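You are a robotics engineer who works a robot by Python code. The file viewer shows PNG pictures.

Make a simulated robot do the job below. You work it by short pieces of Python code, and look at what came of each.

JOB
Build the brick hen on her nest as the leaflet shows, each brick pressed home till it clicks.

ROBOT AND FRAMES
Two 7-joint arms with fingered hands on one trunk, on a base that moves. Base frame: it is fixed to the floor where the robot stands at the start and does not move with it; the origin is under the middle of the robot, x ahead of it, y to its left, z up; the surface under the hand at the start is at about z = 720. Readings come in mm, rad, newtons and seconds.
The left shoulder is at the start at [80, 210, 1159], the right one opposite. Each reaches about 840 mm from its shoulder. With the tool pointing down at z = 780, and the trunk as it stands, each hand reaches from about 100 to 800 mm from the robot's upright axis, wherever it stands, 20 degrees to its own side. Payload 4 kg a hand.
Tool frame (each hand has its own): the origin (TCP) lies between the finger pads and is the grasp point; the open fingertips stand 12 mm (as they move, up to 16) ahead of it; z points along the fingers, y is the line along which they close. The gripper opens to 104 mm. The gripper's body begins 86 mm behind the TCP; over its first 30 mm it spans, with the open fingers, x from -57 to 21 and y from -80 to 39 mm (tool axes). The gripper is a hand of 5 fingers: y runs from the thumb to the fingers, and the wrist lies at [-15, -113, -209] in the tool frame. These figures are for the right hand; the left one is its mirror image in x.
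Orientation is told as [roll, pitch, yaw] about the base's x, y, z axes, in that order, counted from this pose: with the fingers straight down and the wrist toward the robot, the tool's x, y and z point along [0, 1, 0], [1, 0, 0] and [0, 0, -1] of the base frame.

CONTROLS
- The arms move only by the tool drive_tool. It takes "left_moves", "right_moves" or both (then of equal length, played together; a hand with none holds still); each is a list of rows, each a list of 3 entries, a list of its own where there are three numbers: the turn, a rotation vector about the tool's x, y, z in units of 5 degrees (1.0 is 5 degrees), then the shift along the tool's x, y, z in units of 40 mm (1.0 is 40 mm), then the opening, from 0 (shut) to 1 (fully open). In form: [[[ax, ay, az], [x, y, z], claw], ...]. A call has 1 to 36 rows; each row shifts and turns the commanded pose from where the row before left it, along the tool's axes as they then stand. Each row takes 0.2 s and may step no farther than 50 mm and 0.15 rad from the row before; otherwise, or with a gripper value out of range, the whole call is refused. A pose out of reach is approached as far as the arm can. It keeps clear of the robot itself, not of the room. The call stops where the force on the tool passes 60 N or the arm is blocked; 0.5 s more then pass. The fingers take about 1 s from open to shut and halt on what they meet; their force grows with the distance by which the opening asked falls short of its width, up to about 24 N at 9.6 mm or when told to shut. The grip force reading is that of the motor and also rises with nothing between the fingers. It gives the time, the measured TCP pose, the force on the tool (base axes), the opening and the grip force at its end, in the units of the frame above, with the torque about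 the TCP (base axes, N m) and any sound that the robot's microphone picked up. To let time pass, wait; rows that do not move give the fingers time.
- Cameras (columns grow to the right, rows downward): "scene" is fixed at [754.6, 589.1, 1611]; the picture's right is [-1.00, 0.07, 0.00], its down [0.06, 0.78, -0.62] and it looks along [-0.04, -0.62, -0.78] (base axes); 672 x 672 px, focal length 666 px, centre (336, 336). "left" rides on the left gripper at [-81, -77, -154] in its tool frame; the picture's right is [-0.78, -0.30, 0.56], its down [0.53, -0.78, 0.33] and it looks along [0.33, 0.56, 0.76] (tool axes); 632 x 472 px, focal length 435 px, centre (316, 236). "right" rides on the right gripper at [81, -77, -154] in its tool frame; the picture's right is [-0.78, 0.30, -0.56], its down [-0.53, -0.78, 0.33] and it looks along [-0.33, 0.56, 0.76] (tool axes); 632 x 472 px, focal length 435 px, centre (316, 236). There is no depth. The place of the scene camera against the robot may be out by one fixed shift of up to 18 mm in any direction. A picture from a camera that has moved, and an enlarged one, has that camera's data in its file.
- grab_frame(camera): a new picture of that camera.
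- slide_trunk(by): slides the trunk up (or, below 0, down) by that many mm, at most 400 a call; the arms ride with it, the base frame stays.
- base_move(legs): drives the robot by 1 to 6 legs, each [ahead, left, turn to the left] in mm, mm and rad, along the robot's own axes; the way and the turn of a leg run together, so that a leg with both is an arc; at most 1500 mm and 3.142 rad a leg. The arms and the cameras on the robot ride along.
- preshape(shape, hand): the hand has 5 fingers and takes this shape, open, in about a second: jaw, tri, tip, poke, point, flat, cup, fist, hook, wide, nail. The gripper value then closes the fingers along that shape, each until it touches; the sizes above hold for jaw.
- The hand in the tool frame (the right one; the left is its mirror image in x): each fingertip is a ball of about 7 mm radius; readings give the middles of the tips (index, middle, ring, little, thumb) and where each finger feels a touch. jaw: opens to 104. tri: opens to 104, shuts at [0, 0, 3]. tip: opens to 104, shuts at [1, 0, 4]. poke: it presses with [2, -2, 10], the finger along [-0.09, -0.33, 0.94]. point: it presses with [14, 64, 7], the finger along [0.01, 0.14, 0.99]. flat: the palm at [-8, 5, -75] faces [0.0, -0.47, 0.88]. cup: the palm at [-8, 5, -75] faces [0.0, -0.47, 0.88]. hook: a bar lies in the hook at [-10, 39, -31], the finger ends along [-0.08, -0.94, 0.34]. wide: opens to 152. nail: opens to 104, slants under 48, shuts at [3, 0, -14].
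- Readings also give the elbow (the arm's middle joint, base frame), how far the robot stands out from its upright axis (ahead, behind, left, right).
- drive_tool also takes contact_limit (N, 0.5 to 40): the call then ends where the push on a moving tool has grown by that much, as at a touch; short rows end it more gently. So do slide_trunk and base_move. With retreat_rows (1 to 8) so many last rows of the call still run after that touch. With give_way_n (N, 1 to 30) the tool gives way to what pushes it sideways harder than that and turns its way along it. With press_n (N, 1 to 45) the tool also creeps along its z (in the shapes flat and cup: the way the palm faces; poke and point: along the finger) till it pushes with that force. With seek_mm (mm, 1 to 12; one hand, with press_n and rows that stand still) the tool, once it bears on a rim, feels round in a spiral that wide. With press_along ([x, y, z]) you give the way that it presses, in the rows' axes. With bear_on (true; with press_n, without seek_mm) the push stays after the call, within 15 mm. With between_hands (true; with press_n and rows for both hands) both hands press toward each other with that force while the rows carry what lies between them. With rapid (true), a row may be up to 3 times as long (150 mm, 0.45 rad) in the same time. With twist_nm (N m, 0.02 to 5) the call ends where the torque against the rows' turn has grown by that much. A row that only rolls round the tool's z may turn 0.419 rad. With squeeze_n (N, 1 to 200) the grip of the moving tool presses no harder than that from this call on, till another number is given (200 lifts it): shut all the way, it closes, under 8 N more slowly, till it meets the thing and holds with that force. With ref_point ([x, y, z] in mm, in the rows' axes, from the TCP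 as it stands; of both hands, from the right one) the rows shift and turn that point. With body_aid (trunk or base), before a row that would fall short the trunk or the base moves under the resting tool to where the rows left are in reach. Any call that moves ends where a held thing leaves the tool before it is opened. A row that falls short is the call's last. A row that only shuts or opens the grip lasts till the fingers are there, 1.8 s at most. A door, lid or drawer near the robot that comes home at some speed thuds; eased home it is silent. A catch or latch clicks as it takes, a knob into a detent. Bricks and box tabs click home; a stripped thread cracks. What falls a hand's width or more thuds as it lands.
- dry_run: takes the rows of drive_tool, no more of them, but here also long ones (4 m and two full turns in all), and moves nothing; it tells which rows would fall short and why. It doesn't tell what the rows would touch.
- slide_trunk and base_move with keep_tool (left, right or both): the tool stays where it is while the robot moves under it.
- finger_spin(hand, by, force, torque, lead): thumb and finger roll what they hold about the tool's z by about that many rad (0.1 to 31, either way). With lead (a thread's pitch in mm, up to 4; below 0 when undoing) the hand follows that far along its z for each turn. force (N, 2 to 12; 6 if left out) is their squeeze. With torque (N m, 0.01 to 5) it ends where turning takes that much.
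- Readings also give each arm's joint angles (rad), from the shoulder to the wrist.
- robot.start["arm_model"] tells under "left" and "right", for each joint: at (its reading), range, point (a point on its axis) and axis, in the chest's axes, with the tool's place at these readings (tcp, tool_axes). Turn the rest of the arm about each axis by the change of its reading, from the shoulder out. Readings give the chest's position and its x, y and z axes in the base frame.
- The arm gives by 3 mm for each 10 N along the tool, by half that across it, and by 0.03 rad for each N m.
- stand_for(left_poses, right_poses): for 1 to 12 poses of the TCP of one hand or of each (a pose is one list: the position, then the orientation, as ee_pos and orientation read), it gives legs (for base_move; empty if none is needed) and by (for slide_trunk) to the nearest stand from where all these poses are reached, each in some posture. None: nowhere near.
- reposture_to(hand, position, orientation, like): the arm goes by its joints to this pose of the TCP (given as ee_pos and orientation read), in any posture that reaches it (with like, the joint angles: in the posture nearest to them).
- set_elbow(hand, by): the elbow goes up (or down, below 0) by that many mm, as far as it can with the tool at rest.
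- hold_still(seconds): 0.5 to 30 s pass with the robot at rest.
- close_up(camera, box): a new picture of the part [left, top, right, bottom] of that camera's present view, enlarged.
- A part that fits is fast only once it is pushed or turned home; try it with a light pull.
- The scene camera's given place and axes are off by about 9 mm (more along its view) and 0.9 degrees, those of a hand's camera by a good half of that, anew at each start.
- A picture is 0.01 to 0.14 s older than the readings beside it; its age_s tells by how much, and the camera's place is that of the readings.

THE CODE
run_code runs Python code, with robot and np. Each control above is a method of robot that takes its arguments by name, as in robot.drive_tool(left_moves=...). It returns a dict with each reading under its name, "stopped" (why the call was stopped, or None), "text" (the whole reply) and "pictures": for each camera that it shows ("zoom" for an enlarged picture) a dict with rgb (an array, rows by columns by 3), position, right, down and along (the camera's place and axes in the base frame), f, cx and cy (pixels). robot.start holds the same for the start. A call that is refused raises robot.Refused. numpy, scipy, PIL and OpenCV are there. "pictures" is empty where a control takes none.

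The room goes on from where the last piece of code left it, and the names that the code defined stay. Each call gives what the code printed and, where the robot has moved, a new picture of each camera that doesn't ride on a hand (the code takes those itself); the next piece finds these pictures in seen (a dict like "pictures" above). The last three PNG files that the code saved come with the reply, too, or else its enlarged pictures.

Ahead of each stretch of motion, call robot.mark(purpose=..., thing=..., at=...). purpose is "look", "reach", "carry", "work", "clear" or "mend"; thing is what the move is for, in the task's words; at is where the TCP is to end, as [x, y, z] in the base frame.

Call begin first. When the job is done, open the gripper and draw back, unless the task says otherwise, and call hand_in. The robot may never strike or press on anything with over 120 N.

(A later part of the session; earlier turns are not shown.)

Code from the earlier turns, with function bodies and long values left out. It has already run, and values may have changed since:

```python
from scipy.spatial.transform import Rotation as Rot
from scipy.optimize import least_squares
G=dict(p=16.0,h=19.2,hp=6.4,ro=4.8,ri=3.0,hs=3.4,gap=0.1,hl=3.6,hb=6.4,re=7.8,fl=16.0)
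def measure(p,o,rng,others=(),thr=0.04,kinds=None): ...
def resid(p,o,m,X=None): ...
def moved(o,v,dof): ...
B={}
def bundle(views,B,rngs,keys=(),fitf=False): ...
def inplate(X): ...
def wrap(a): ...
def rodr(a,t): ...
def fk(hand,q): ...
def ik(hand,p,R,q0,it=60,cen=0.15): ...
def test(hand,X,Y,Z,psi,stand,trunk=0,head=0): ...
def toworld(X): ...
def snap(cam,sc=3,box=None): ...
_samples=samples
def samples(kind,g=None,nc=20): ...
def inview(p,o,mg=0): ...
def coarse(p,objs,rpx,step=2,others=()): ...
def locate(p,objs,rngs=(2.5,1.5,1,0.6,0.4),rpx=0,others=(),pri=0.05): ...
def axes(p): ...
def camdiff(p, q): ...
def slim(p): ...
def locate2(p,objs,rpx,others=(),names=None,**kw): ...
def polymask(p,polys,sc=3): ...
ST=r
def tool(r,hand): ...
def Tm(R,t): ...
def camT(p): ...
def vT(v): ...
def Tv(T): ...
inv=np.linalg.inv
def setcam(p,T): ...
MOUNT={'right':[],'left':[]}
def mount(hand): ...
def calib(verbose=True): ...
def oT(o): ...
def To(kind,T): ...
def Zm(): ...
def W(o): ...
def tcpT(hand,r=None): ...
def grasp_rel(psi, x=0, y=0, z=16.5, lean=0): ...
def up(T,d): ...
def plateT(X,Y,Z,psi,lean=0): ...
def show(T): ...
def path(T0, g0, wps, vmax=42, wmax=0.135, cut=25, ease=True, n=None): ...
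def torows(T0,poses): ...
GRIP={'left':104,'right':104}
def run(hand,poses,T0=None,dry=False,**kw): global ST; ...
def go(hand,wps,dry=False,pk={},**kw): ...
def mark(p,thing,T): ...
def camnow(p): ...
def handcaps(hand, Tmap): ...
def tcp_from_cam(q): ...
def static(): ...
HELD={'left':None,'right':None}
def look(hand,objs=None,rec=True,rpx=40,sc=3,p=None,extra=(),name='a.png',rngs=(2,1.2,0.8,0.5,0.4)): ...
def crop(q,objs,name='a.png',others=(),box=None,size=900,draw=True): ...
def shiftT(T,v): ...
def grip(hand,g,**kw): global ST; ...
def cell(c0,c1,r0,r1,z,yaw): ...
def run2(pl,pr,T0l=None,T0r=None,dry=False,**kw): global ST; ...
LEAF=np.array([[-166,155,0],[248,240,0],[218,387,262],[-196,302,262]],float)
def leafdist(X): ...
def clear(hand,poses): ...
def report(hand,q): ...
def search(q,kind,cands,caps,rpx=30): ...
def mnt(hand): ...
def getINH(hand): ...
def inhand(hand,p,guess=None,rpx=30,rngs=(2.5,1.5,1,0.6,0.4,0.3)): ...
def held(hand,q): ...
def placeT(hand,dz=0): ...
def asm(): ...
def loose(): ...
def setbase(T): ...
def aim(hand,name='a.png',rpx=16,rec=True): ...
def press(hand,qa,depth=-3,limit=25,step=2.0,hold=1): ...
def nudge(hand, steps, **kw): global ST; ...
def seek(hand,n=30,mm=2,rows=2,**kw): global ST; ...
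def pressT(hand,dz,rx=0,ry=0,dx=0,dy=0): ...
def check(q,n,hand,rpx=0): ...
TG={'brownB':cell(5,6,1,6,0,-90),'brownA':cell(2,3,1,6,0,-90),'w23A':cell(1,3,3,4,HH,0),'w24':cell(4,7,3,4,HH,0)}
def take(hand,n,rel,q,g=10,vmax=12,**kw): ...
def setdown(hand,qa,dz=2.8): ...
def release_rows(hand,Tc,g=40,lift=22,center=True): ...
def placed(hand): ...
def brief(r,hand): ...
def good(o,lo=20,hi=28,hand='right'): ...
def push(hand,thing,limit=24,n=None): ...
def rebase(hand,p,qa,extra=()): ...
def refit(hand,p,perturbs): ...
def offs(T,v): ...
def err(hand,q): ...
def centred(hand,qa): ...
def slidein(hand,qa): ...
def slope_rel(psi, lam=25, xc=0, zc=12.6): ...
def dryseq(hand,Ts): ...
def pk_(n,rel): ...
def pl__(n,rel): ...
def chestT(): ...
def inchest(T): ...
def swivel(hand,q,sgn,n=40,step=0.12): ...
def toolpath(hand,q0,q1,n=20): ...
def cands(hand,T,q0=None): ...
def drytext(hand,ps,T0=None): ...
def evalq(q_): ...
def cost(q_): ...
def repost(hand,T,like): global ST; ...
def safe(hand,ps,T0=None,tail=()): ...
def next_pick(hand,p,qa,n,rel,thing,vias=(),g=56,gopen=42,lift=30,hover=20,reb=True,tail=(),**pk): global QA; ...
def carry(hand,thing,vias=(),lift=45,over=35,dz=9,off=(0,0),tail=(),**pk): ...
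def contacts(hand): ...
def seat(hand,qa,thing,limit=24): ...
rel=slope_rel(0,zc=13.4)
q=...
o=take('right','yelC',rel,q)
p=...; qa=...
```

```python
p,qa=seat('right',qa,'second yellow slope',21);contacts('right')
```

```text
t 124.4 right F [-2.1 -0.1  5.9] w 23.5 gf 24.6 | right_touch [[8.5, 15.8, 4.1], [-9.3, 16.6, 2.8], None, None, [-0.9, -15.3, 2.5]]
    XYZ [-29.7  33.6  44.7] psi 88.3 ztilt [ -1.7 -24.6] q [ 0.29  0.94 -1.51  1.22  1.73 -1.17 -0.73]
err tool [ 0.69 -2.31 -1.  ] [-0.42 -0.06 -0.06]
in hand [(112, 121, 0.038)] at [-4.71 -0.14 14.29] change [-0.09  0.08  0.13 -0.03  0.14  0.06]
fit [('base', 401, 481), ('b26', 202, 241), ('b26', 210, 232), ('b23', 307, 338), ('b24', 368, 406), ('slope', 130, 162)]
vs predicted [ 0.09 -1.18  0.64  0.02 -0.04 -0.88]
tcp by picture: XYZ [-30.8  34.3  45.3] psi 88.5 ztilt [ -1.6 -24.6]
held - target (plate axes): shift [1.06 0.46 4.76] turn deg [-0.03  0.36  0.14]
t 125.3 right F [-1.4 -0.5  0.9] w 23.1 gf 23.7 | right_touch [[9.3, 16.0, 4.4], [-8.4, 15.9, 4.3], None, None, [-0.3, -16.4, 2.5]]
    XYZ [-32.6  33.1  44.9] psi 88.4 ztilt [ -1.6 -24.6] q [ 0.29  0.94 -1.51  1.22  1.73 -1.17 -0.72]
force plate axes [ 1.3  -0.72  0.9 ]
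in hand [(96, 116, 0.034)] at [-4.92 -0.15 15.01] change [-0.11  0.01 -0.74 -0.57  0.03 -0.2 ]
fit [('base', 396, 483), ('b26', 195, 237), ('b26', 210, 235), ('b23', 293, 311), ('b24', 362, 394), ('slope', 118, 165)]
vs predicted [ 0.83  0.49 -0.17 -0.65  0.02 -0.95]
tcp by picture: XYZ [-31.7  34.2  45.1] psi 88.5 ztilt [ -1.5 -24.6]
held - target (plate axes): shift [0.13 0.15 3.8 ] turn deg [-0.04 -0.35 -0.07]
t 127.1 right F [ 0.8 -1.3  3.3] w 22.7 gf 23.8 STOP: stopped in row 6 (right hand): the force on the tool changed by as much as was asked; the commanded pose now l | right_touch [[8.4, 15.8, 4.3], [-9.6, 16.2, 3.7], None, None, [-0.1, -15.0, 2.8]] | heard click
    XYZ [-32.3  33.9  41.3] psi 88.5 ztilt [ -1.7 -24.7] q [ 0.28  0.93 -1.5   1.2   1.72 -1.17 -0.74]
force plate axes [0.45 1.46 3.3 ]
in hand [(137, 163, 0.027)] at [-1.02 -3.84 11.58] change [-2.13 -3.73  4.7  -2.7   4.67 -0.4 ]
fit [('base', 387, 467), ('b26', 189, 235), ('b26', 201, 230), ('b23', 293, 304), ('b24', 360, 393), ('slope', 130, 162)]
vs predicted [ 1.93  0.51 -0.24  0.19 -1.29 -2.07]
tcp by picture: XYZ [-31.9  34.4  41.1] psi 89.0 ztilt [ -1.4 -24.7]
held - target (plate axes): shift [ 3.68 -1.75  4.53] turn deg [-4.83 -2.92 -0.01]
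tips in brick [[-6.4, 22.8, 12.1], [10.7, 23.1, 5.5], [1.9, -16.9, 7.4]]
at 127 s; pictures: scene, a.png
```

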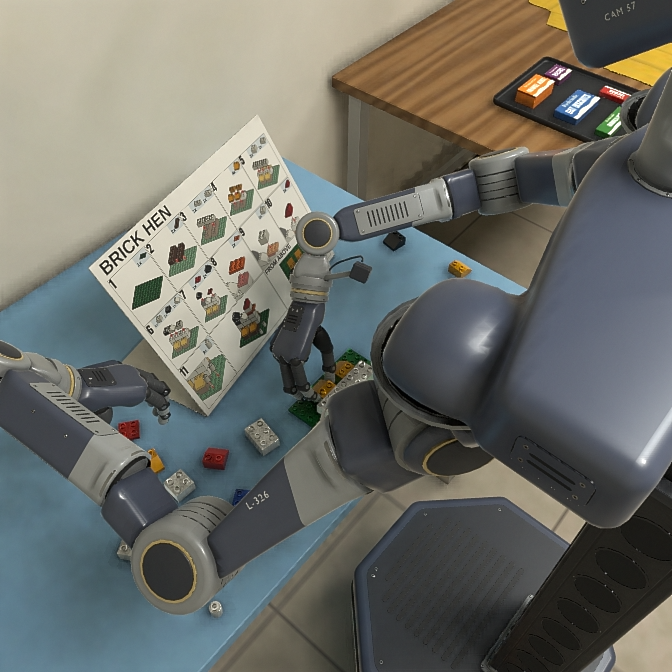

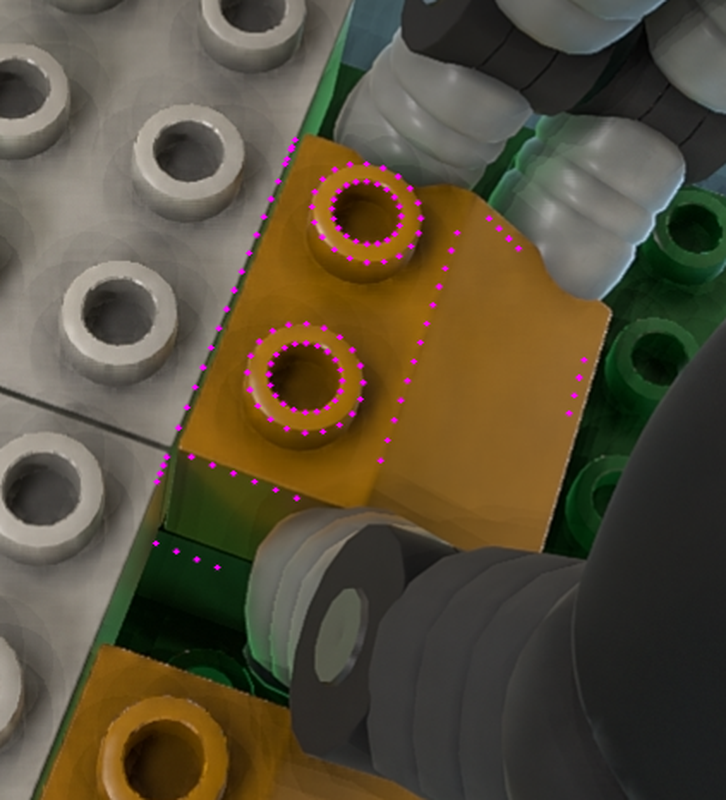

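```python
def seated(hand,p,qa):
    inhand(hand,p,guess=inv(tcp_from_cam(qa))@oT(B['base'])@TG[HELD[hand]],rpx=0,rngs=(1.2,0.8,0.5,0.4,0.3));report(hand,qa)
seated('right',p,qa)
qa=rebase('right',p,qa,extra=[held('right',qa)])
def ungap(hand,qa,g=32):
    Tc=Zm()@tcp_from_cam(qa);c=getINH(hand)[1,3]+0.5;T1=shiftT(Tc,[0,c*0.7,0]);d=-Tc[:3,2]
    ps=[(up(Tc,1),g),(up(T1,1.5),g),(up(T1,2),g)]
    for s in (3,7,12): T=up(T1,2);T[:3,3]+=d*s;ps.append((T,g))
    mark('clear','let go of the slope in the gap',ps[-1][0]);return run(hand,ps,T0=Tc)
r=ungap('right',qa);placed('right')
p,qa=look('right',objs=asm(),rec=False,rpx=30);qa=rebase('right',p,qa)
o=check(qa,'yelC','right');crop(qa,[B['yelC'],B['yelA']],others=handcaps('right',tcp_from_cam(qa))+asm(),size=600)
```

```text
in hand [(115, 119, 0.029)] at [-4.58 -0.27 14.62] change [ 0.22 -0.07  0.31  0.14 -0.66 -0.27]
held - target (plate axes): shift [0.07 0.22 0.31] turn deg [ 0.66  0.14 -0.27]
fit [('b23', 26, 27), ('p22', 94, 144), ('b22', 239, 272), ('b22', 242, 274), ('b22', 224, 275), ('b22', 200, 265), ('b22', 191, 258), ('b22', 195, 275), ('slope', 154, 208), ('slope', 72, 105), ('egg', 84, 94)]
vs predicted [ 0.72  0.24 -0.07  0.03  0.2   0.14]
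tcp by picture: XYZ [-32.   33.9  41. ] psi 88.5 ztilt [ -1.7 -24.7]
plate moved True [-0.43 -0.83 -0.14 -0.01  0.05 -0.51]
t 129.6 right F [-0.3  0.2  0.4] w 34.4 gf 0.1
    XYZ [-33.   38.1  52. ] psi 88.9 ztilt [ -1.4 -24.8] q [ 0.28  0.95 -1.48  1.21  1.73 -1.19 -0.72]
err tool [0.47 1.21 2.22] [0.01 0.1  0.05]
fit [('base', 406, 490), ('b26', 191, 228), ('b26', 209, 234), ('b23', 318, 345), ('b24', 365, 390), ('slope', 118, 153), ('slope', 137, 166)]
vs predicted [-1.07 -2.6   1.5   0.96 -3.77 -6.29]
tcp by picture: XYZ [-34.1  34.7  51.7] psi 90.3 ztilt [ -0.7 -24.8]
fit [('b23', 31, 31), ('p22', 144, 237), ('b22', 236, 272), ('b22', 237, 273), ('b22', 225, 275), ('b22', 201, 269), ('b22', 195, 276), ('b22', 219, 276), ('slope', 156, 209), ('slope', 66, 94), ('egg', 86, 94)]
vs predicted [ 0.25 -0.15  0.23 -0.03  0.53 -0.43]
tcp by picture: XYZ [-32.   38.9  51.7] psi 88.9 ztilt [ -1.4 -24.7]
plate moved True [ 1.25  3.48 -0.07  0.05  0.05 -1.4 ]
yelC [(139, 153, 0.041)] shift [0.04 0.21 0.22] turn [ 0.56  0.12 -0.3 ]
at 130 s; pictures: scene, a.png
```

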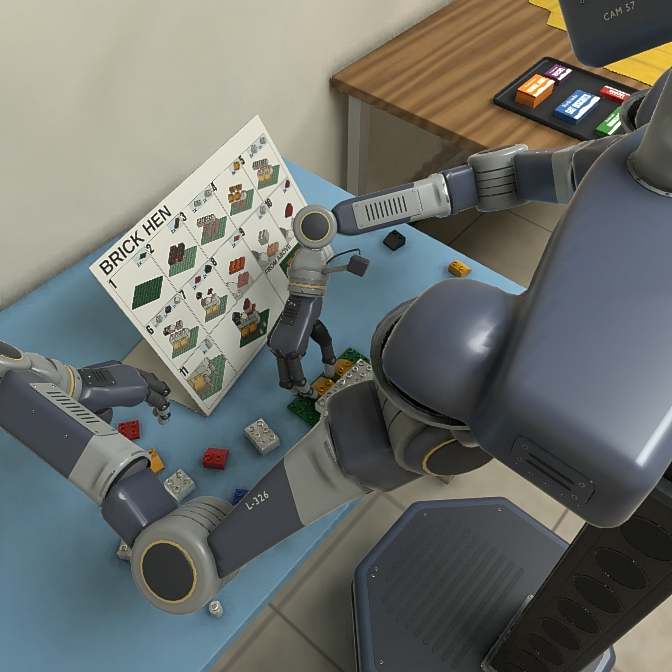

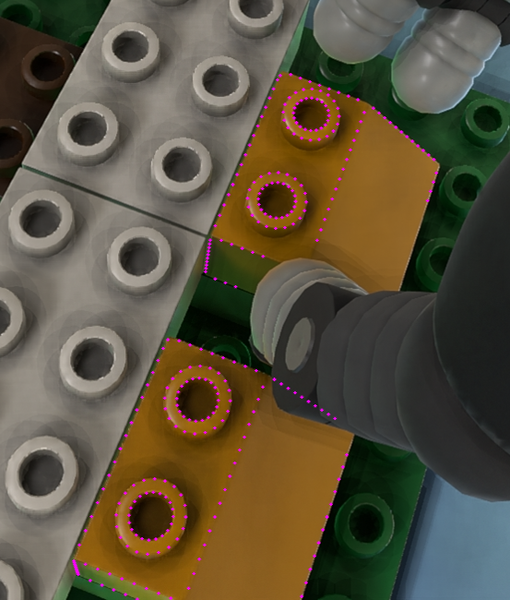

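```python
def goto_pick(hand,n,rel,thing,Tc=None,vias=(),g=56,hover=20,tail=(),over=25,**pk):
    Tc=tcpT(hand) if Tc is None else Tc;Tg=W(B[n])@rel
    ps=path(Tc,GRIP[hand],[(v,g) for v in vias]+[(up(Tg,hover+over),g),(up(Tg,hover),g)],cut=18,**pk)
    print('rows',len(ps),'leaflet',clear(hand,ps),show(Tg));assert clear(hand,ps)>20
    safe(hand,ps,Tc,[Tg]+list(tail));mark('reach',thing,Tg);r=run(hand,ps,T0=Tc);assert not r['stopped']
    p,q=look(hand,objs=loose());crop(q,[B[n]],others=handcaps(hand,tcp_from_cam(q)),size=500);return q
rel=slope_rel(180,zc=13.4)
Tc=Zm()@tcp_from_cam(qa)
q=goto_pick('right','yelB',rel,'third yellow slope',Tc,vias=[offs(Tc,[5,5,32]),plateT(180,35,90,128,-2)],g=52,hover=18,tail=[up(pk_('yelB',rel),60),up(pl__('yelB',rel),30),pl__('yelB',rel)])
o=take('right','yelB',rel,q);contacts('right');good(o,20,29)
p,qa=carry('right','third yellow slope to the front left of the nest',vias=[plateT(170,-25,92,125,25),plateT(5,-42,88,96,25)],lift=50,over=32,dz=10,off=(0,-3.5))
contacts('right')
```

```text
rows 16 leaflet 107 XYZ [360.7  21.9  16.9] psi 171.8 ztilt [-24.    3.4]
Traceback (most recent call last):
  File "code66", line 10, in <module>
    q=goto_pick('right','yelB',rel,'third yellow slope',Tc,vias=[offs(Tc,[5,5,32]),plateT(180,35,90,128,-2)],g=52,hover=18,tail=[up(pk_('yelB',rel),60),up(pl__('yelB',rel),30),pl__('yelB',rel)])
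  File "code66", line 6, in goto_pick
    safe(hand,ps,Tc,[Tg]+list(tail));mark('reach',thing,Tg);r=run(hand,ps,T0=Tc);assert not r['stopped']
    ~~~~^^^^^^^^^^^^^^^^^^^^^^^^^^^^
  File "code60", line 4, in safe
    assert t.startswith('every row is in reach'),t
           ~~~~~~~~~~~~^^^^^^^^^^^^^^^^^^^^^^^^^
AssertionError: right hand would fall short: row 15, 16, 17, 18 (row 15: joint 7 at its end (1 is at the shoulder); short by 3.0 mm and 0.017 rad; another posture of the arm reaches the last pose; with body_aid the robot looks for a place from which the rows are in reach)
at 130 s; pictures: scene
```

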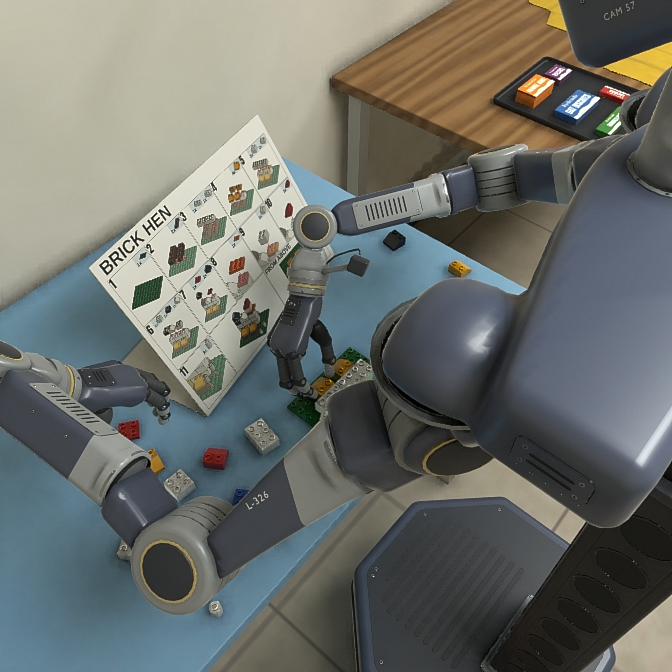

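```python
for lam,zc in ((22,13),(20,12.7),(17,12.3)):
  for V in (plateT(180,35,90,128,-2),plateT(200,-20,90,135,0),plateT(150,10,90,150,10)):
    rel=slope_rel(180,lam,zc=zc);Tg=pk_('yelB',rel)
    ps=path(Tc,32,[(offs(Tc,[5,5,32]),52),(V,52),(up(Tg,43),52),(up(Tg,18),52)],cut=18)
    print(lam,len(ps),drytext('right',ps+[(T,52) for T in [Tg,up(Tg,60),up(pl__('yelB',rel),30),pl__('yelB',rel)]],Tc)[:130])
```

```text
22 16 right hand would fall short: row 17 (row 17: joint 7 at its end (1 is at the shoulder); short by 9.0 mm and 0.017 rad; another pos
22 15 right hand would fall short: row 16 (row 16: joint 7 at its end (1 is at the shoulder); short by 11.0 mm and 0.0 rad; another post
22 17 right hand would fall short: row 18 (row 18: joint 7 at its end (1 is at the shoulder); short by 10.0 mm and 0.0 rad; another post
20 15 every row is in reach
20 15 every row is in reach
20 17 every row is in reach
17 15 every row is in reach
17 15 every row is in reach
17 17 every row is in reach
at 130 s; pictures: scene
```

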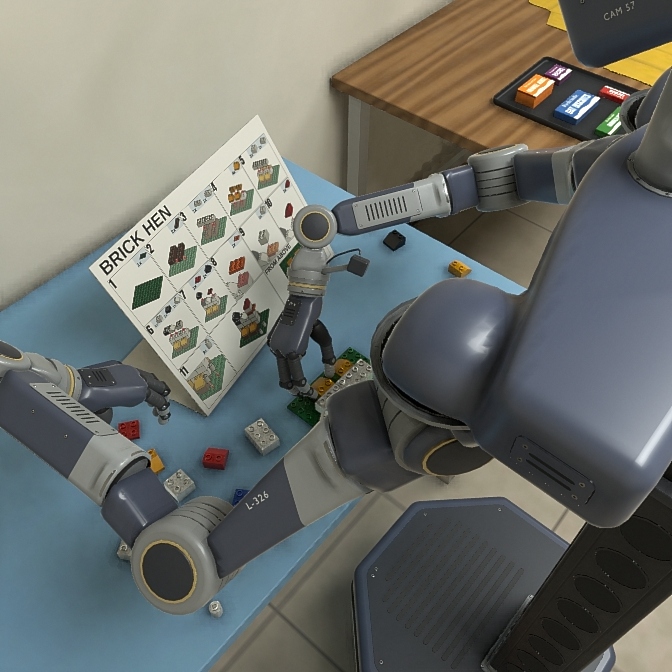

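```python
rel=slope_rel(180,18,zc=12.2)
q=goto_pick('right','yelB',rel,'third yellow slope',Tc,vias=[offs(Tc,[5,5,32]),plateT(180,35,90,128,-2)],g=52,hover=18,tail=[up(pk_('yelB',rel),60),up(pl__('yelB',rel),30),pl__('yelB',rel)])
o=take('right','yelB',rel,q);contacts('right');good(o,20,29)
p,qa=carry('right','third yellow slope to the front left of the nest',vias=[plateT(170,-25,92,125,18),plateT(5,-42,88,96,18)],lift=50,over=32,dz=10,off=(0,-3.5))
contacts('right')
```

```text
rows 15 leaflet 108 XYZ [360.3  21.9  15.9] psi 171.8 ztilt [-17.5   2.5]
t 133.1 right F [-0.1  0.   0.5] w 51.6 gf 0.0
    XYZ [362.5  20.9  34.5] psi 171.6 ztilt [-17.4   2.5] q [ 1.11  1.15 -1.74  1.22  1.67 -1.83 -2.94]
err tool [ 2.04  0.67 -1.32] [0.05 0.13 0.17]
fit [('p23', 80, 110), ('b22', 4, 44), ('b22', 32, 232), ('b22', 9, 129), ('slope', 150, 186), ('egg', 1, 85)]
vs predicted [-0.06  0.49  0.34 -0.16 -0.24  0.08]
tcp by picture: XYZ [363.2  20.2  34.3] psi 171.4 ztilt [-17.4   2.6]
t 134.1 right F [0.  0.8 0.9] w 51.6 gf 0.0
    XYZ [358.6  23.   17.2] psi 171.9 ztilt [-17.5   2.5] q [ 1.08  1.11 -1.75  1.17  1.64 -1.8  -2.96]
err tool [-2.11 -0.83 -0.69] [-0.04  0.07 -0.11]
t 135.4 right F [1.4 0.6 0.7] w 22.4 gf 24.2 | right_mean force [0.01, -0.2, 0.44] | right_touch [[8.4, 15.5, 3.8], [-8.8, 15.4, 4.5], None, None, [0.2, -15.8, 3.3]]
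    XYZ [358.5  23.   17.4] psi 171.9 ztilt [-17.5   2.5] q [ 1.09  1.11 -1.75  1.17  1.64 -1.8  -2.96]
in hand [(68, 90, 0.024)] at [ 4.85 -0.82 15.67] change [ 0.98  0.82 -0.49  1.18  0.61 -0.33]
tilt on table [-1.04  0.65]
tips in brick [[7.4, -18.7, 9.7], [-9.2, -20.2, 15.3], [-0.2, 20.3, 12.8]]
rows 15 leaflet 199 XYZ [-32.5 -35.6  52.1] psi 90.3 ztilt [-1.2 17.1]
t 138.9 right F [ 0.2 -0.1 -1.3] w 21.8 gf 24.0 | right_touch [[8.7, 14.8, 4.4], [-9.4, 14.9, 3.7], None, None, [-0.3, -16.4, 2.7]]
    XYZ [-34.9 -36.9  53.4] psi 90.2 ztilt [-1.4 17.1] q [ 0.87  0.45 -1.95  1.98  0.44 -1.06 -0.48]
err tool [ 0.91  2.46 -1.59] [-0.19 -0.03  0.22]
in hand [(87, 94, 0.044)] at [ 5.67 -1.4  15.  ] change [ 0.97  0.59  0.4  -0.6  -0.89  0.39]
fit [('base', 421, 443), ('b26', 230, 252), ('b26', 78, 98), ('b23', 30, 39), ('b24', 108, 126), ('slope', 38, 44)]
vs predicted [-0.07  0.95  0.78 -0.29  0.44  0.14]
tcp by picture: XYZ [-34.2 -36.2  52.4] psi 90.2 ztilt [-1.4 17.2]
held - target (plate axes): shift [-1.19 -5.14 10.72] turn deg [-0.8   0.85  0.25]
tips in brick [[7.4, -20.8, 9.3], [-10.0, -20.4, 15.5], [-0.9, 19.5, 12.6]]
at 139 s; pictures: scene, b.png, a.png
```

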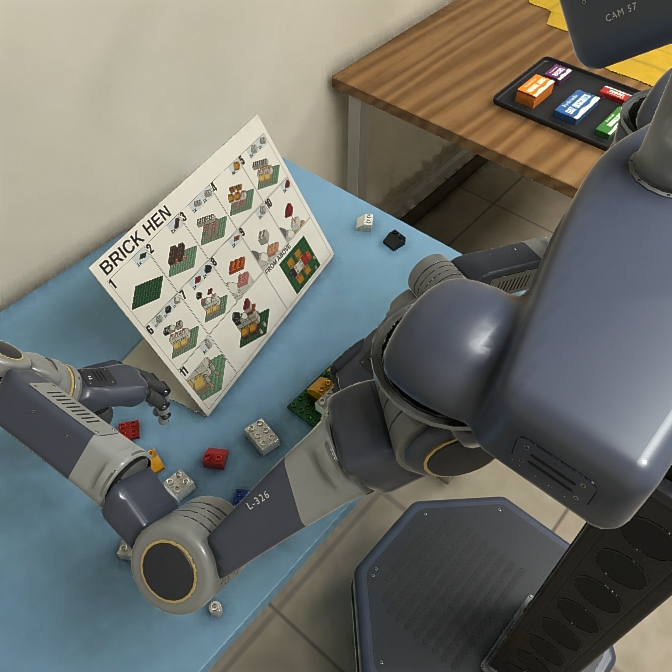

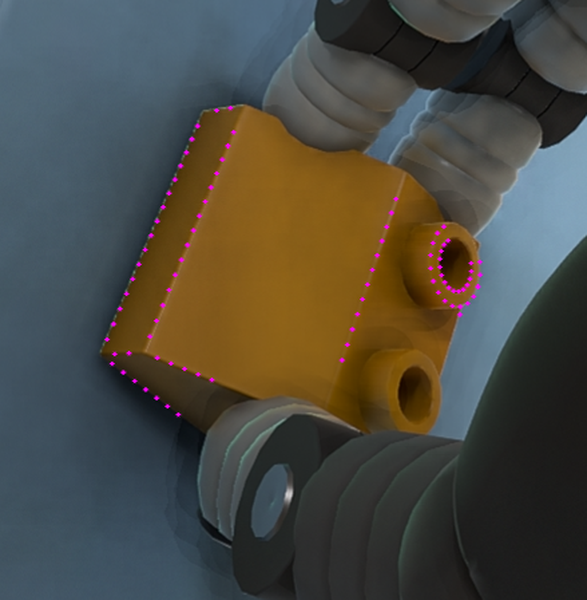

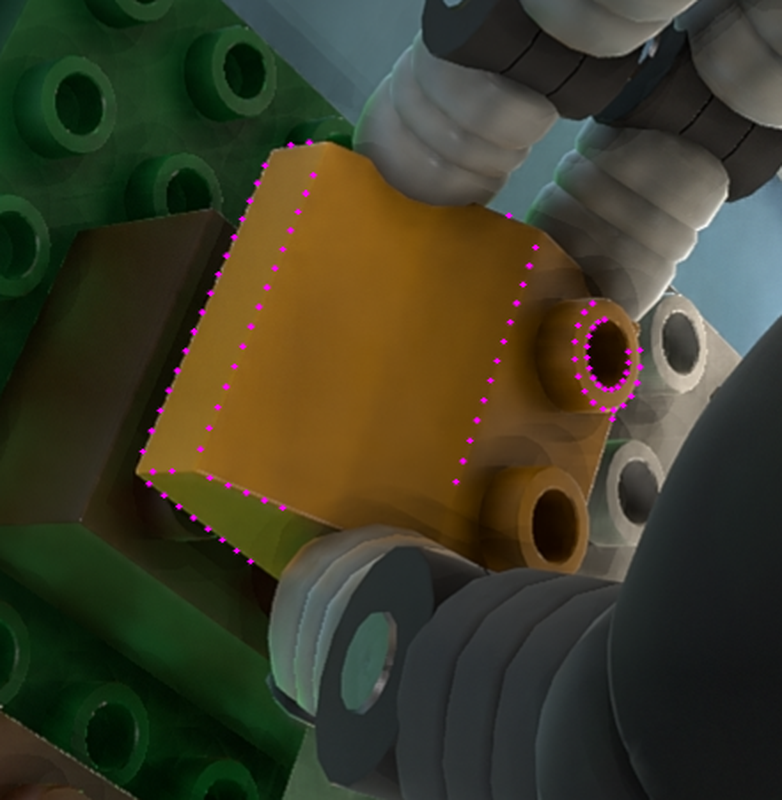

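```python
def handcaps(hand,Tmap):
    tips=np.array(ST[hand+'_fingertips']);sx=1 if hand=='right' else -1;out=[]
    def w(x): return (Tmap@np.r_[x,1])[:3]
    for i in (0,1):
        t=tips[i]
        if t[2]<-30: continue
        a=np.clip((t[1]-19)/39,-0.4,1);d=t+[0,9.5-7*a,-12-4*a];pp=np.array([t[0],37+18*a,-31-4*a]);kn=np.array([t[0],28,-85])
        out+=[dict(cap=(w(t),w(d),7.8)),dict(cap=(w(d),w(pp),9)),dict(cap=(w(pp),w(kn),12))]
    t=tips[4];a=np.clip((-t[1]-21)/39,-0.4,1);ip=t+[0,-9.7+9*a,-21-2*a];m=np.array([0,-42-12*a,-48]);kn=np.array([0,-45,-90])
    out+=[dict(cap=(w(t),w(ip),8.3)),dict(cap=(w(ip),w(m),9.5)),dict(cap=(w(m+[0,0,-10]),w(kn),17))]
    return out
p,qa=aim('right',name='b.png')
p,qa=seat('right',qa,'third yellow slope',21);contacts('right')
```

```text
in hand [(134, 156, 0.052)] at [ 5.62 -1.5  14.96] change [-0.05  0.09  0.06  0.15  0.34 -0.23]
fit [('base', 420, 445), ('b26', 229, 252), ('b26', 79, 100), ('b23', 67, 130), ('b24', 102, 117), ('slope', 16, 22)]
vs predicted [-0.12  0.91  0.77 -0.33  0.5   0.1 ]
tcp by picture: XYZ [-34.2 -36.2  52.4] psi 90.2 ztilt [-1.4 17.2]
held - target (plate axes): shift [-1.1  -5.1  10.79] turn deg [-0.44  0.69  0.02]
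t 140.3 right F [-0.6 -0.3  3.7] w 21.0 gf 24.0 | right_touch [[9.5, 14.4, 4.3], [-9.0, 14.6, 4.3], None, None, [-0.2, -16.3, 3.4]]
    XYZ [-32.1 -32.6  47.8] psi 90.2 ztilt [-0.7 17.6] q [ 0.86  0.46 -1.95  1.96  0.43 -1.04 -0.49]
err tool [ 0.25 -1.16 -3.6 ] [ 0.09  0.07 -0.09]
in hand [(141, 154, 0.046)] at [ 5.25 -1.68 14.93] change [-0.32  0.21  0.19  0.43  0.28  0.17]
fit [('base', 438, 466), ('b26', 232, 259), ('b26', 73, 89), ('b23', 84, 148), ('b24', 78, 96), ('slope', 12, 19)]
vs predicted [-0.37  0.4  -1.54  0.3   0.31 -0.63]
tcp by picture: XYZ [-32.8 -32.5  46.1] psi 90.3 ztilt [-0.7 17.7]
held - target (plate axes): shift [ 0.7  -0.87  4.59] turn deg [ 0.38 -0.54  0.31]
t 141.0 right F [-0.3  1.2  1.6] w 21.0 gf 23.9 | right_touch [[8.9, 15.5, 3.7], [-9.9, 15.0, 4.3], None, None, [-0.2, -17.7, 2.3]]
    XYZ [-33.3 -31.6  46.6] psi 90.2 ztilt [-0.6 17.6] q [ 0.85  0.45 -1.94  1.96  0.43 -1.05 -0.49]
force plate axes [-0.67 -1.04  1.6 ]
in hand [(137, 154, 0.049)] at [ 5.21 -1.63 15.13] change [-0.09 -0.06 -0.17 -0.18  0.11  0.08]
fit [('base', 440, 469), ('b26', 238, 259), ('b26', 68, 91), ('b23', 81, 163), ('b24', 82, 96)]
vs predicted [-1.57 -1.2  -0.94 -0.41  0.85 -0.34]
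tcp by picture: XYZ [-32.8 -32.6  46.1] psi 90.1 ztilt [-0.6 17.7]
held - target (plate axes): shift [ 0.68 -0.85  4.44] turn deg [ 0.45 -0.43  0.23]
NOT PRESSED
tips in brick [[6.9, -20.6, 9.4], [-9.7, -20.5, 15.5], [-0.5, 19.4, 12.5]]
at 141 s; pictures: scene, b.png, a.png
```

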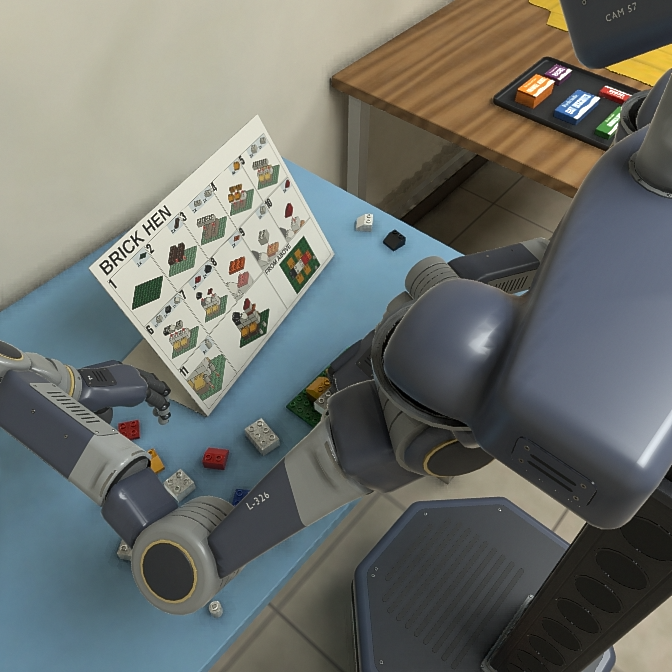

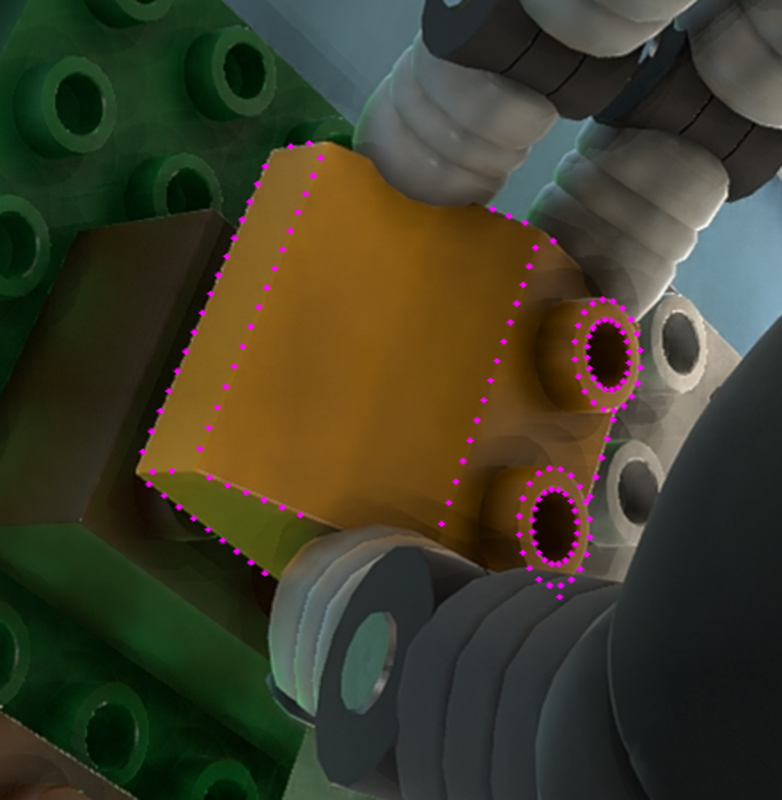

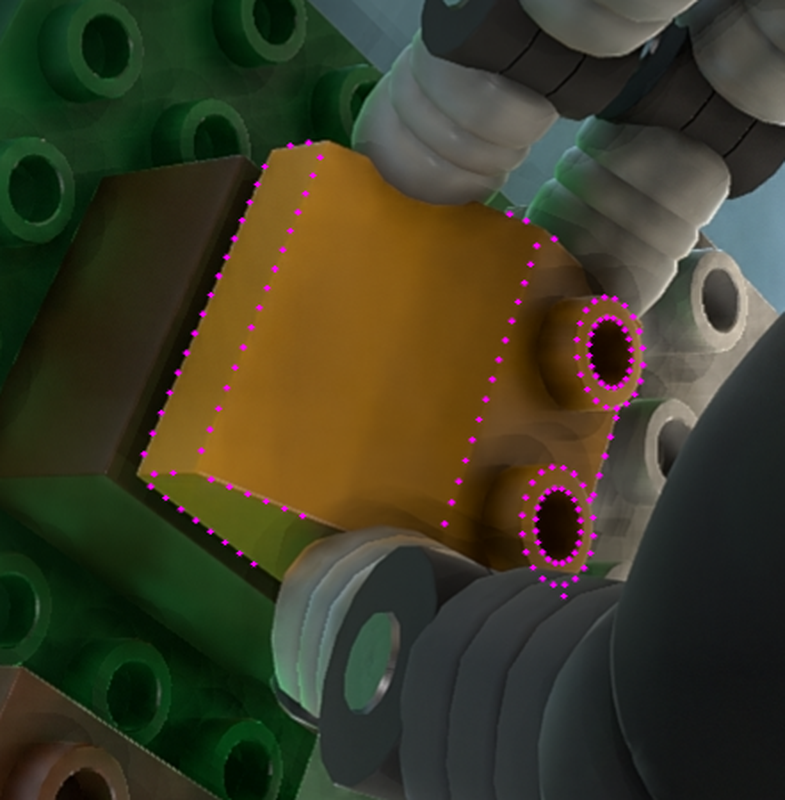

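```python
Tc=Zm()@tcp_from_cam(qa);g=GRIP['right']
ps=[(up(Tc,2.6),g),(pressT('right',7.2,2.2,0,-0.1,0.1),g),(pressT('right',6.0,2.5,0,-0.1,0.2),g),(pressT('right',4.8,2.5,0,-0.1,0.2),g),(pressT('right',3.6,2.3,0,-0.1,0.2),g)]
r=run('right',ps,T0=Tc)
p,qa=aim('right');contacts('right')
```

```text
t 142.3 right F [-0.3  0.5  4.3] w 21.0 gf 24.0 | right_touch [[9.4, 15.4, 4.1], [-9.5, 14.8, 3.7], None, None, [-0.8, -17.3, 2.5]]
    XYZ [-33.5 -30.5  45.5] psi 90.1 ztilt [-1.3 19.5] q [ 0.89  0.46 -2.    1.97  0.39 -1.   -0.47]
err tool [-1.49  0.07  0.35] [-0.39 -0.08  0.02]
in hand [(145, 156, 0.046)] at [ 5.16 -1.76 14.86] change [ 0.04  0.13  0.26  0.24 -0.54  0.17]
fit [('base', 440, 472), ('b26', 227, 259), ('b26', 74, 93), ('b23', 77, 160), ('b24', 94, 105)]
vs predicted [-2.26 -1.63 -1.26 -1.22  0.59  0.28]
tcp by picture: XYZ [-32.8 -33.1  45.6] psi 89.9 ztilt [-1.1 19.6]
held - target (plate axes): shift [ 0.65 -0.87  4.2 ] turn deg [1.9  0.03 0.09]
tips in brick [[6.9, -20.7, 9.2], [-9.7, -20.6, 15.4], [-2.2, 19.3, 12.6]]
at 142 s; pictures: scene, a.png
```

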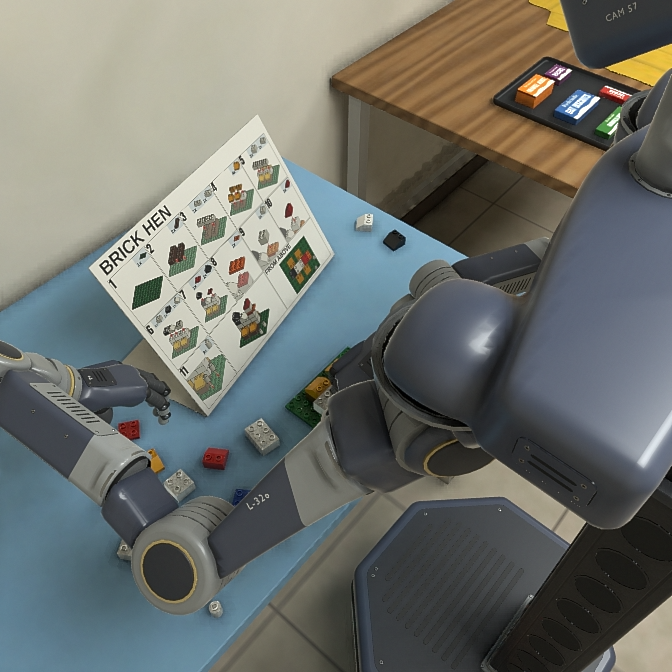

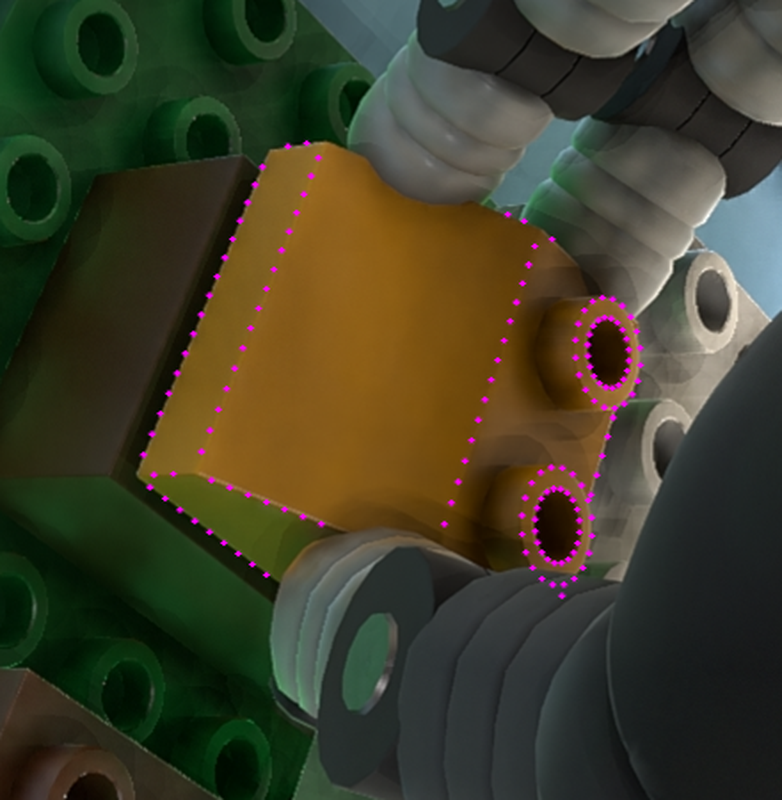

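```python
def err2(hand,q,z=3.8):
    s,t=err(hand,q);d=B['base']['R'].T@(q['position']-held(hand,q)['t']);d/=np.linalg.norm(d)
    a=np.clip((z-s[2])/d[2],-1.5,1.5) if B[HELD[hand]]['kind'] in('slope','egg','p22') else np.clip((z-s[2])/d[2],-0.4,0.4)
    return s+a*d,t
print(err2('right',qa))
Tc=Zm()@tcp_from_cam(qa);Rp=W(B['base'])[:3,:3]
def rot_about(T,c,v):
    R=Rp_()@Rot.from_rotvec(np.radians(v)).as_matrix()@Rp_().T;return Tm(R,c-R@c)@T
def Rp_(): return W(B['base'])[:3,:3]
c=(Tc@getINH('right'))[:3,3]
ps=[(up(rot_about(Tc,c,[-1.6*min(1,i/2),0,0]),-3.0*max(0,i-1)),g) for i in range(1,9)];ps.append(ps[-1])
mark('work','press the third yellow slope home',placeT('right'))
r=run('right',ps,T0=Tc,contact_limit=21)
p,qa=aim('right')
```

```text
(array([ 0.42, -0.5 ,  3.8 ]), array([1.9 , 0.03, 0.09]))
t 144.3 right F [0.2 0.2 3.6] w 22.9 gf 24.0 STOP: stopped in row 8 (right hand): the force on the tool changed by as much as was asked; the commanded pose now l | right_touch [[8.2, 13.4, 3.7], [-10.3, 14.4, 4.1], None, None, [-2.8, -18.7, 3.9]] | heard click
    XYZ [-34.6 -29.2  42. ] psi 89.7 ztilt [-1.1 17.9] q [ 0.88  0.45 -1.97  1.95  0.42 -1.01 -0.49]
err tool [ -8.73   2.25 -15.34] [0.07 0.17 0.18]
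in hand [(140, 157, 0.047)] at [ 4.07 -2.33 14.63] change [-0.98  0.59  0.56 -0.01 -0.06  0.79]
fit [('base', 416, 452), ('b26', 227, 251), ('b26', 69, 88), ('b23', 62, 161), ('b24', 51, 62)]
vs predicted [-2.44 -1.88 -2.27 -0.84  0.66  0.6 ]
tcp by picture: XYZ [-33.6 -33.3  41.4] psi 89.5 ztilt [-1.1 18. ]
held - target (plate axes): shift [ 0.41 -0.62  0.56] turn deg [0.14 0.1  0.53]
at 144 s; pictures: scene, a.png
```

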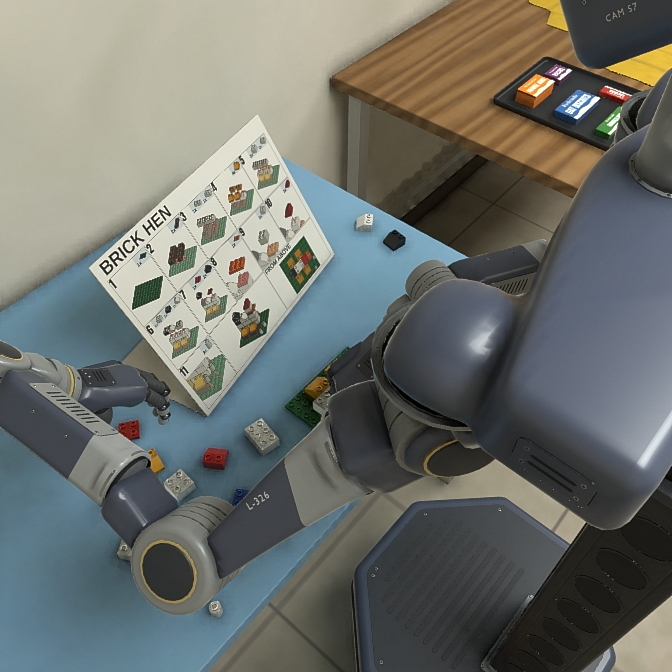

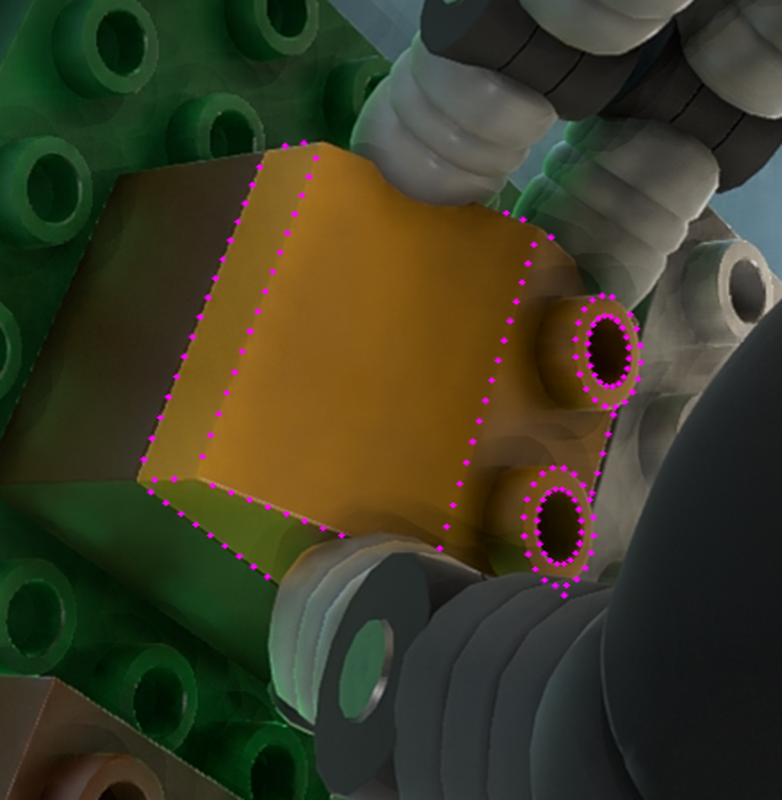

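```python
os_=To('slope',oT(B['base'])@TG['yelB']);caps=handcaps('right',tcp_from_cam(qa))
m=measure(qa,os_,0.7,caps+asm())
keys=['h','hl','fl','gap']
def f(v):
    g_=dict(G);g_.update({k_:G[k_]+x for k_,x in zip(keys,v)});o2=moved(os_,v[4:7],(0,1,2));return np.r_[resid(qa,o2,m,_samples('slope',g_)[0])*m['w'],v[4:6]*3,v[6]*0.3]
s=least_squares(f,np.zeros(7),loss='cauchy',f_scale=0.06);print({k_:round(G[k_]+x,2) for k_,x in zip(keys,s.x)},s.x[4:],np.median(abs(s.fun)))
K_=samples('slope')[2][m['idx']];rr=resid(qa,os_,m)
for kk in range(5): print(kk,rr[K_==kk].round(2))
```

```text
{'h': np.float64(18.89), 'hl': np.float64(6.63), 'fl': np.float64(15.85), 'gap': np.float64(0.19)} [-0.   -0.04 -0.19] 0.06311260099867223
0 [ 0.12  0.21  0.25  0.26  0.27  0.29  0.29  0.32 -0.01  0.12  0.02  0.03  0.03  0.05  0.06  0.14 -0.06  0.07 -0.16 -0.13  0.25  0.32  0.08  0.04  0.18  0.08
  0.14  0.26  0.36  0.4  -0.18  0.26 -0.33 -0.24 -0.26 -0.2  -0.21 -0.14 -0.2  -0.22 -0.19 -0.15 -0.14 -0.12 -0.15 -0.11 -0.09 -0.03]
1 [ 0.09  0.14  0.15  0.17  0.17  0.21  0.23  0.27  0.3  -0.27 -0.27 -0.24 -0.22 -0.22 -0.22 -0.19 -0.18 -0.17 -0.15 -0.13 -0.13 -0.11 -0.09 -0.09 -0.08]
2 [-0.34 -0.41 -0.01 -0.02]
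3 [-0.08 -0.09 -0.1  -0.08 -0.08 -0.02 -0.33 -0.    0.07  0.07  0.09  0.08  0.09 -0.03 -0.2  -0.2  -0.09  0.02 -0.03 -0.06 -0.05 -0.04  0.39  0.29  0.65 -0.02
 -0.01  0.24  0.26  0.21 -0.06  0.01  0.02  0.03 -0.07  0.05  0.06]
4 [-0.02 -0.04 -0.01 -0.    0.03  0.1   0.11  0.1  -0.03 -0.09 -0.1  -0.11 -0.1  -0.06  0.06  0.07  0.04  0.02  0.04  0.    0.04  0.06  0.05  0.04  0.06  0.06
  0.04  0.03 -0.16 -0.15 -0.18 -0.13  0.01  0.03  0.07  0.09  0.12  0.12  0.11  0.06]
at 144 s; pictures: none, as the robot has not moved
```

```python
def centred(hand,qa):
    s,t=err2(hand,qa);return np.hypot(*s[:2])<0.72 and s[2]<4.2 and abs(t).max()<2.2
qa=rebase('right',p,qa,extra=[held('right',qa)])
LEAFW=np.array([[921.34,6.41,719.97],[693.4,-350.18,719.97],[820.3,-431.3,981.04],[1047.89,-74.49,983.22]])
def clear(hand,poses):
    global LEAF
    LEAF=inplate(LEAFW);sx=1 if hand=='right' else -1;best=1e9
    for T,g_ in poses:
        Q=inv(W(B['base']))@T;y=g_/2+7
        S=np.array([[8*sx,y,3,9],[-10*sx,y,3,9],[-35*sx,20,-45,14],[0,-y,2,9],[0,y/2+32,-45,16],[-20*sx,25,-90,35],[0,-45,-80,25],[84*sx,-82,-160,27],[-15*sx,-113,-209,60],[-15*sx,-50,-130,45]])
        X=S[:,:3]@Q[:3,:3].T+Q[:3,3];best=min(best,(leafdist(X)-S[:,3]).min())
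    return round(best)
relD=slope_rel(0,25,zc=13.4);TgD=pk_('yelD',relD)
relW=slope_rel(180,0,xc=-1.2,zc=9.8);TgW=pk_('whsl',relW)
Tc=Zm()@tcp_from_cam(qa);rel_,T1,T2=release_rows('right',Tc,36,40)
pr=rel_+path(T1,36,[(T2,40),(plateT(190,40,105,25,6),52),(offs(TgW,[0,-35,75]),52)],cut=18)
print(len(pr),clear('right',pr),clear('right',[(TgW,52)]),show(TgW),drytext('right',pr+[(up(TgW,30),52),(TgW,52)],Tc))
pl=path(tcpT('left'),104,[(up(TgD,45),52),(up(TgD,18),52)],cut=18)
print(len(pl),clear('left',pl),show(TgD),drytext('left',pl+[(TgD,52)]))
```

```text
fit [('b23', 37, 42), ('p22', 6, 119), ('b22', 236, 275), ('b22', 78, 109), ('b22', 38, 57), ('b22', 155, 267), ('b22', 129, 208), ('b22', 175, 270), ('egg', 89, 93)]
vs predicted [-0.08 -0.38  0.3  -0.12  0.41 -0.13]
tcp by picture: XYZ [-34.9 -29.9  41.4] psi 89.7 ztilt [-1.1 18. ]
plate moved True [-1.45  3.51 -0.04  0.   -0.03  0.2 ]
26 99 32 XYZ [345.5 235.2  13.7] psi -55.9 ztilt [-0.  0.] every row is in reach
6 63 XYZ [-288.   145.1   16.9] psi -103.7 ztilt [ 5.7 23.5] every row is in reach
at 144 s; pictures: scene
```

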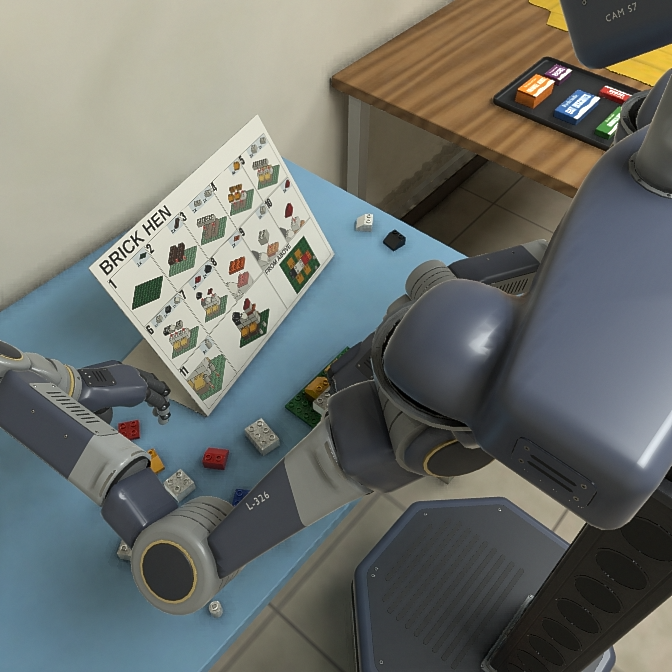

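```python
mark('reach','fourth yellow slope (the right hand lets go and clears the plate)',TgD)
r=robot.preshape(shape='tri',hand='left');ST=r;GRIP['left']=104;print(r['left_fingertips'])
pl=path(tcpT('left'),104,[(up(TgD,48),48),(up(TgD,22),44)],cut=18,n=12)
placed('right')
r=run2(pl,pr,T0r=Tc);assert not r['stopped']
p,q=look('left',objs=loose());crop(q,[B['yelD'],B['w22C'],B['w22B']],others=handcaps('left',tcp_from_cam(q)),size=800)
pr_,qr_=look('right',objs=loose());calib()
for h in MOUNT: print(h,mount(h)[:3,3],len(MOUNT[h]),np.std([m[:3,3] for m in MOUNT[h]],0))
```

```text
[[-8.4, 58.5, 2.3], [9.0, 58.9, 4.7], [25.0, -7.9, -50.3], [37.0, -8.8, -56.7], [0.1, -59.5, 1.6]]
t 152.1 left F [0.  0.9 1.1] w 43.1 gf 0.1
    XYZ [-287.2  144.2   38.8] psi -103.4 ztilt [ 5.6 23.6] q [ 1.16  0.65 -0.92  1.24  1.26 -1.63 -2.17]
err tool [-0.67  0.92 -0.15] [ 0.13  0.1  -0.29]
t 152.1 right F [-0.2  0.2 -0.5] w 50.8 gf 0.1
    XYZ [343.8 204.   87.6] psi -55.6 ztilt [ 0.1 -0.2] q [ 0.68  0.67 -0.99  1.5  -0.06 -1.66  1.2 ]
err tool [4.13 0.7  1.14] [ 0.05 -0.23 -0.33]
fit [('b23', 209, 239), ('p22', 116, 137), ('b22', 262, 280), ('b22', 115, 117), ('slope', 165, 201), ('slope', 178, 186), ('slope', 96, 206), ('slope', 75, 149)]
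vs predicted [ 0.75  0.54 -0.95 -0.12  0.14 -0.47]
tcp by picture: XYZ [-287.   145.1   38.6] psi -103.4 ztilt [ 5.7 23.6]
fit [('slope', 203, 214), ('slope', 73, 87)]
vs predicted [-1.35 -0.76 -0.01 -0.94 -0.41 -0.89]
tcp by picture: XYZ [345.1 203.5  88. ] psi -55.5 ztilt [ 0.1 -0.5]
X [ 0.55 -5.73 11.84  1.83  1.95  0.49] [ 3.66  1.7  -4.76  1.17 -3.87 -0.78] Z [-0.12 -0.04 -0.03  5.2   3.41  4.27  5.7   4.47  4.36]
sd [0.36 0.34 0.44 0.22 0.2  0.23 0.25 0.21 0.34 0.14 0.14 0.17 0.41 0.1  0.1  0.44 0.52 0.31 0.18 0.16 0.18]
res [0.81 1.19 2.46 0.83 2.61 0.96 1.12 1.88 1.24 0.99 1.59 2.59 1.68 0.63 1.21 1.71 1.77 1.23 0.89 1.34 0.79 1.03 1.07 2.27] [-0.4   0.22 -0.31 -0.02  0.42 -3.74  0.25  0.    0.57 -0.81 -0.37 -0.49]
right [  81.3   -76.98 -153.91] 55 [0.91 0.78 0.85]
left [ -80.82  -77.08 -154.11] 3 [1.15 0.51 0.61]
at 152 s; pictures: scene, a.png
```

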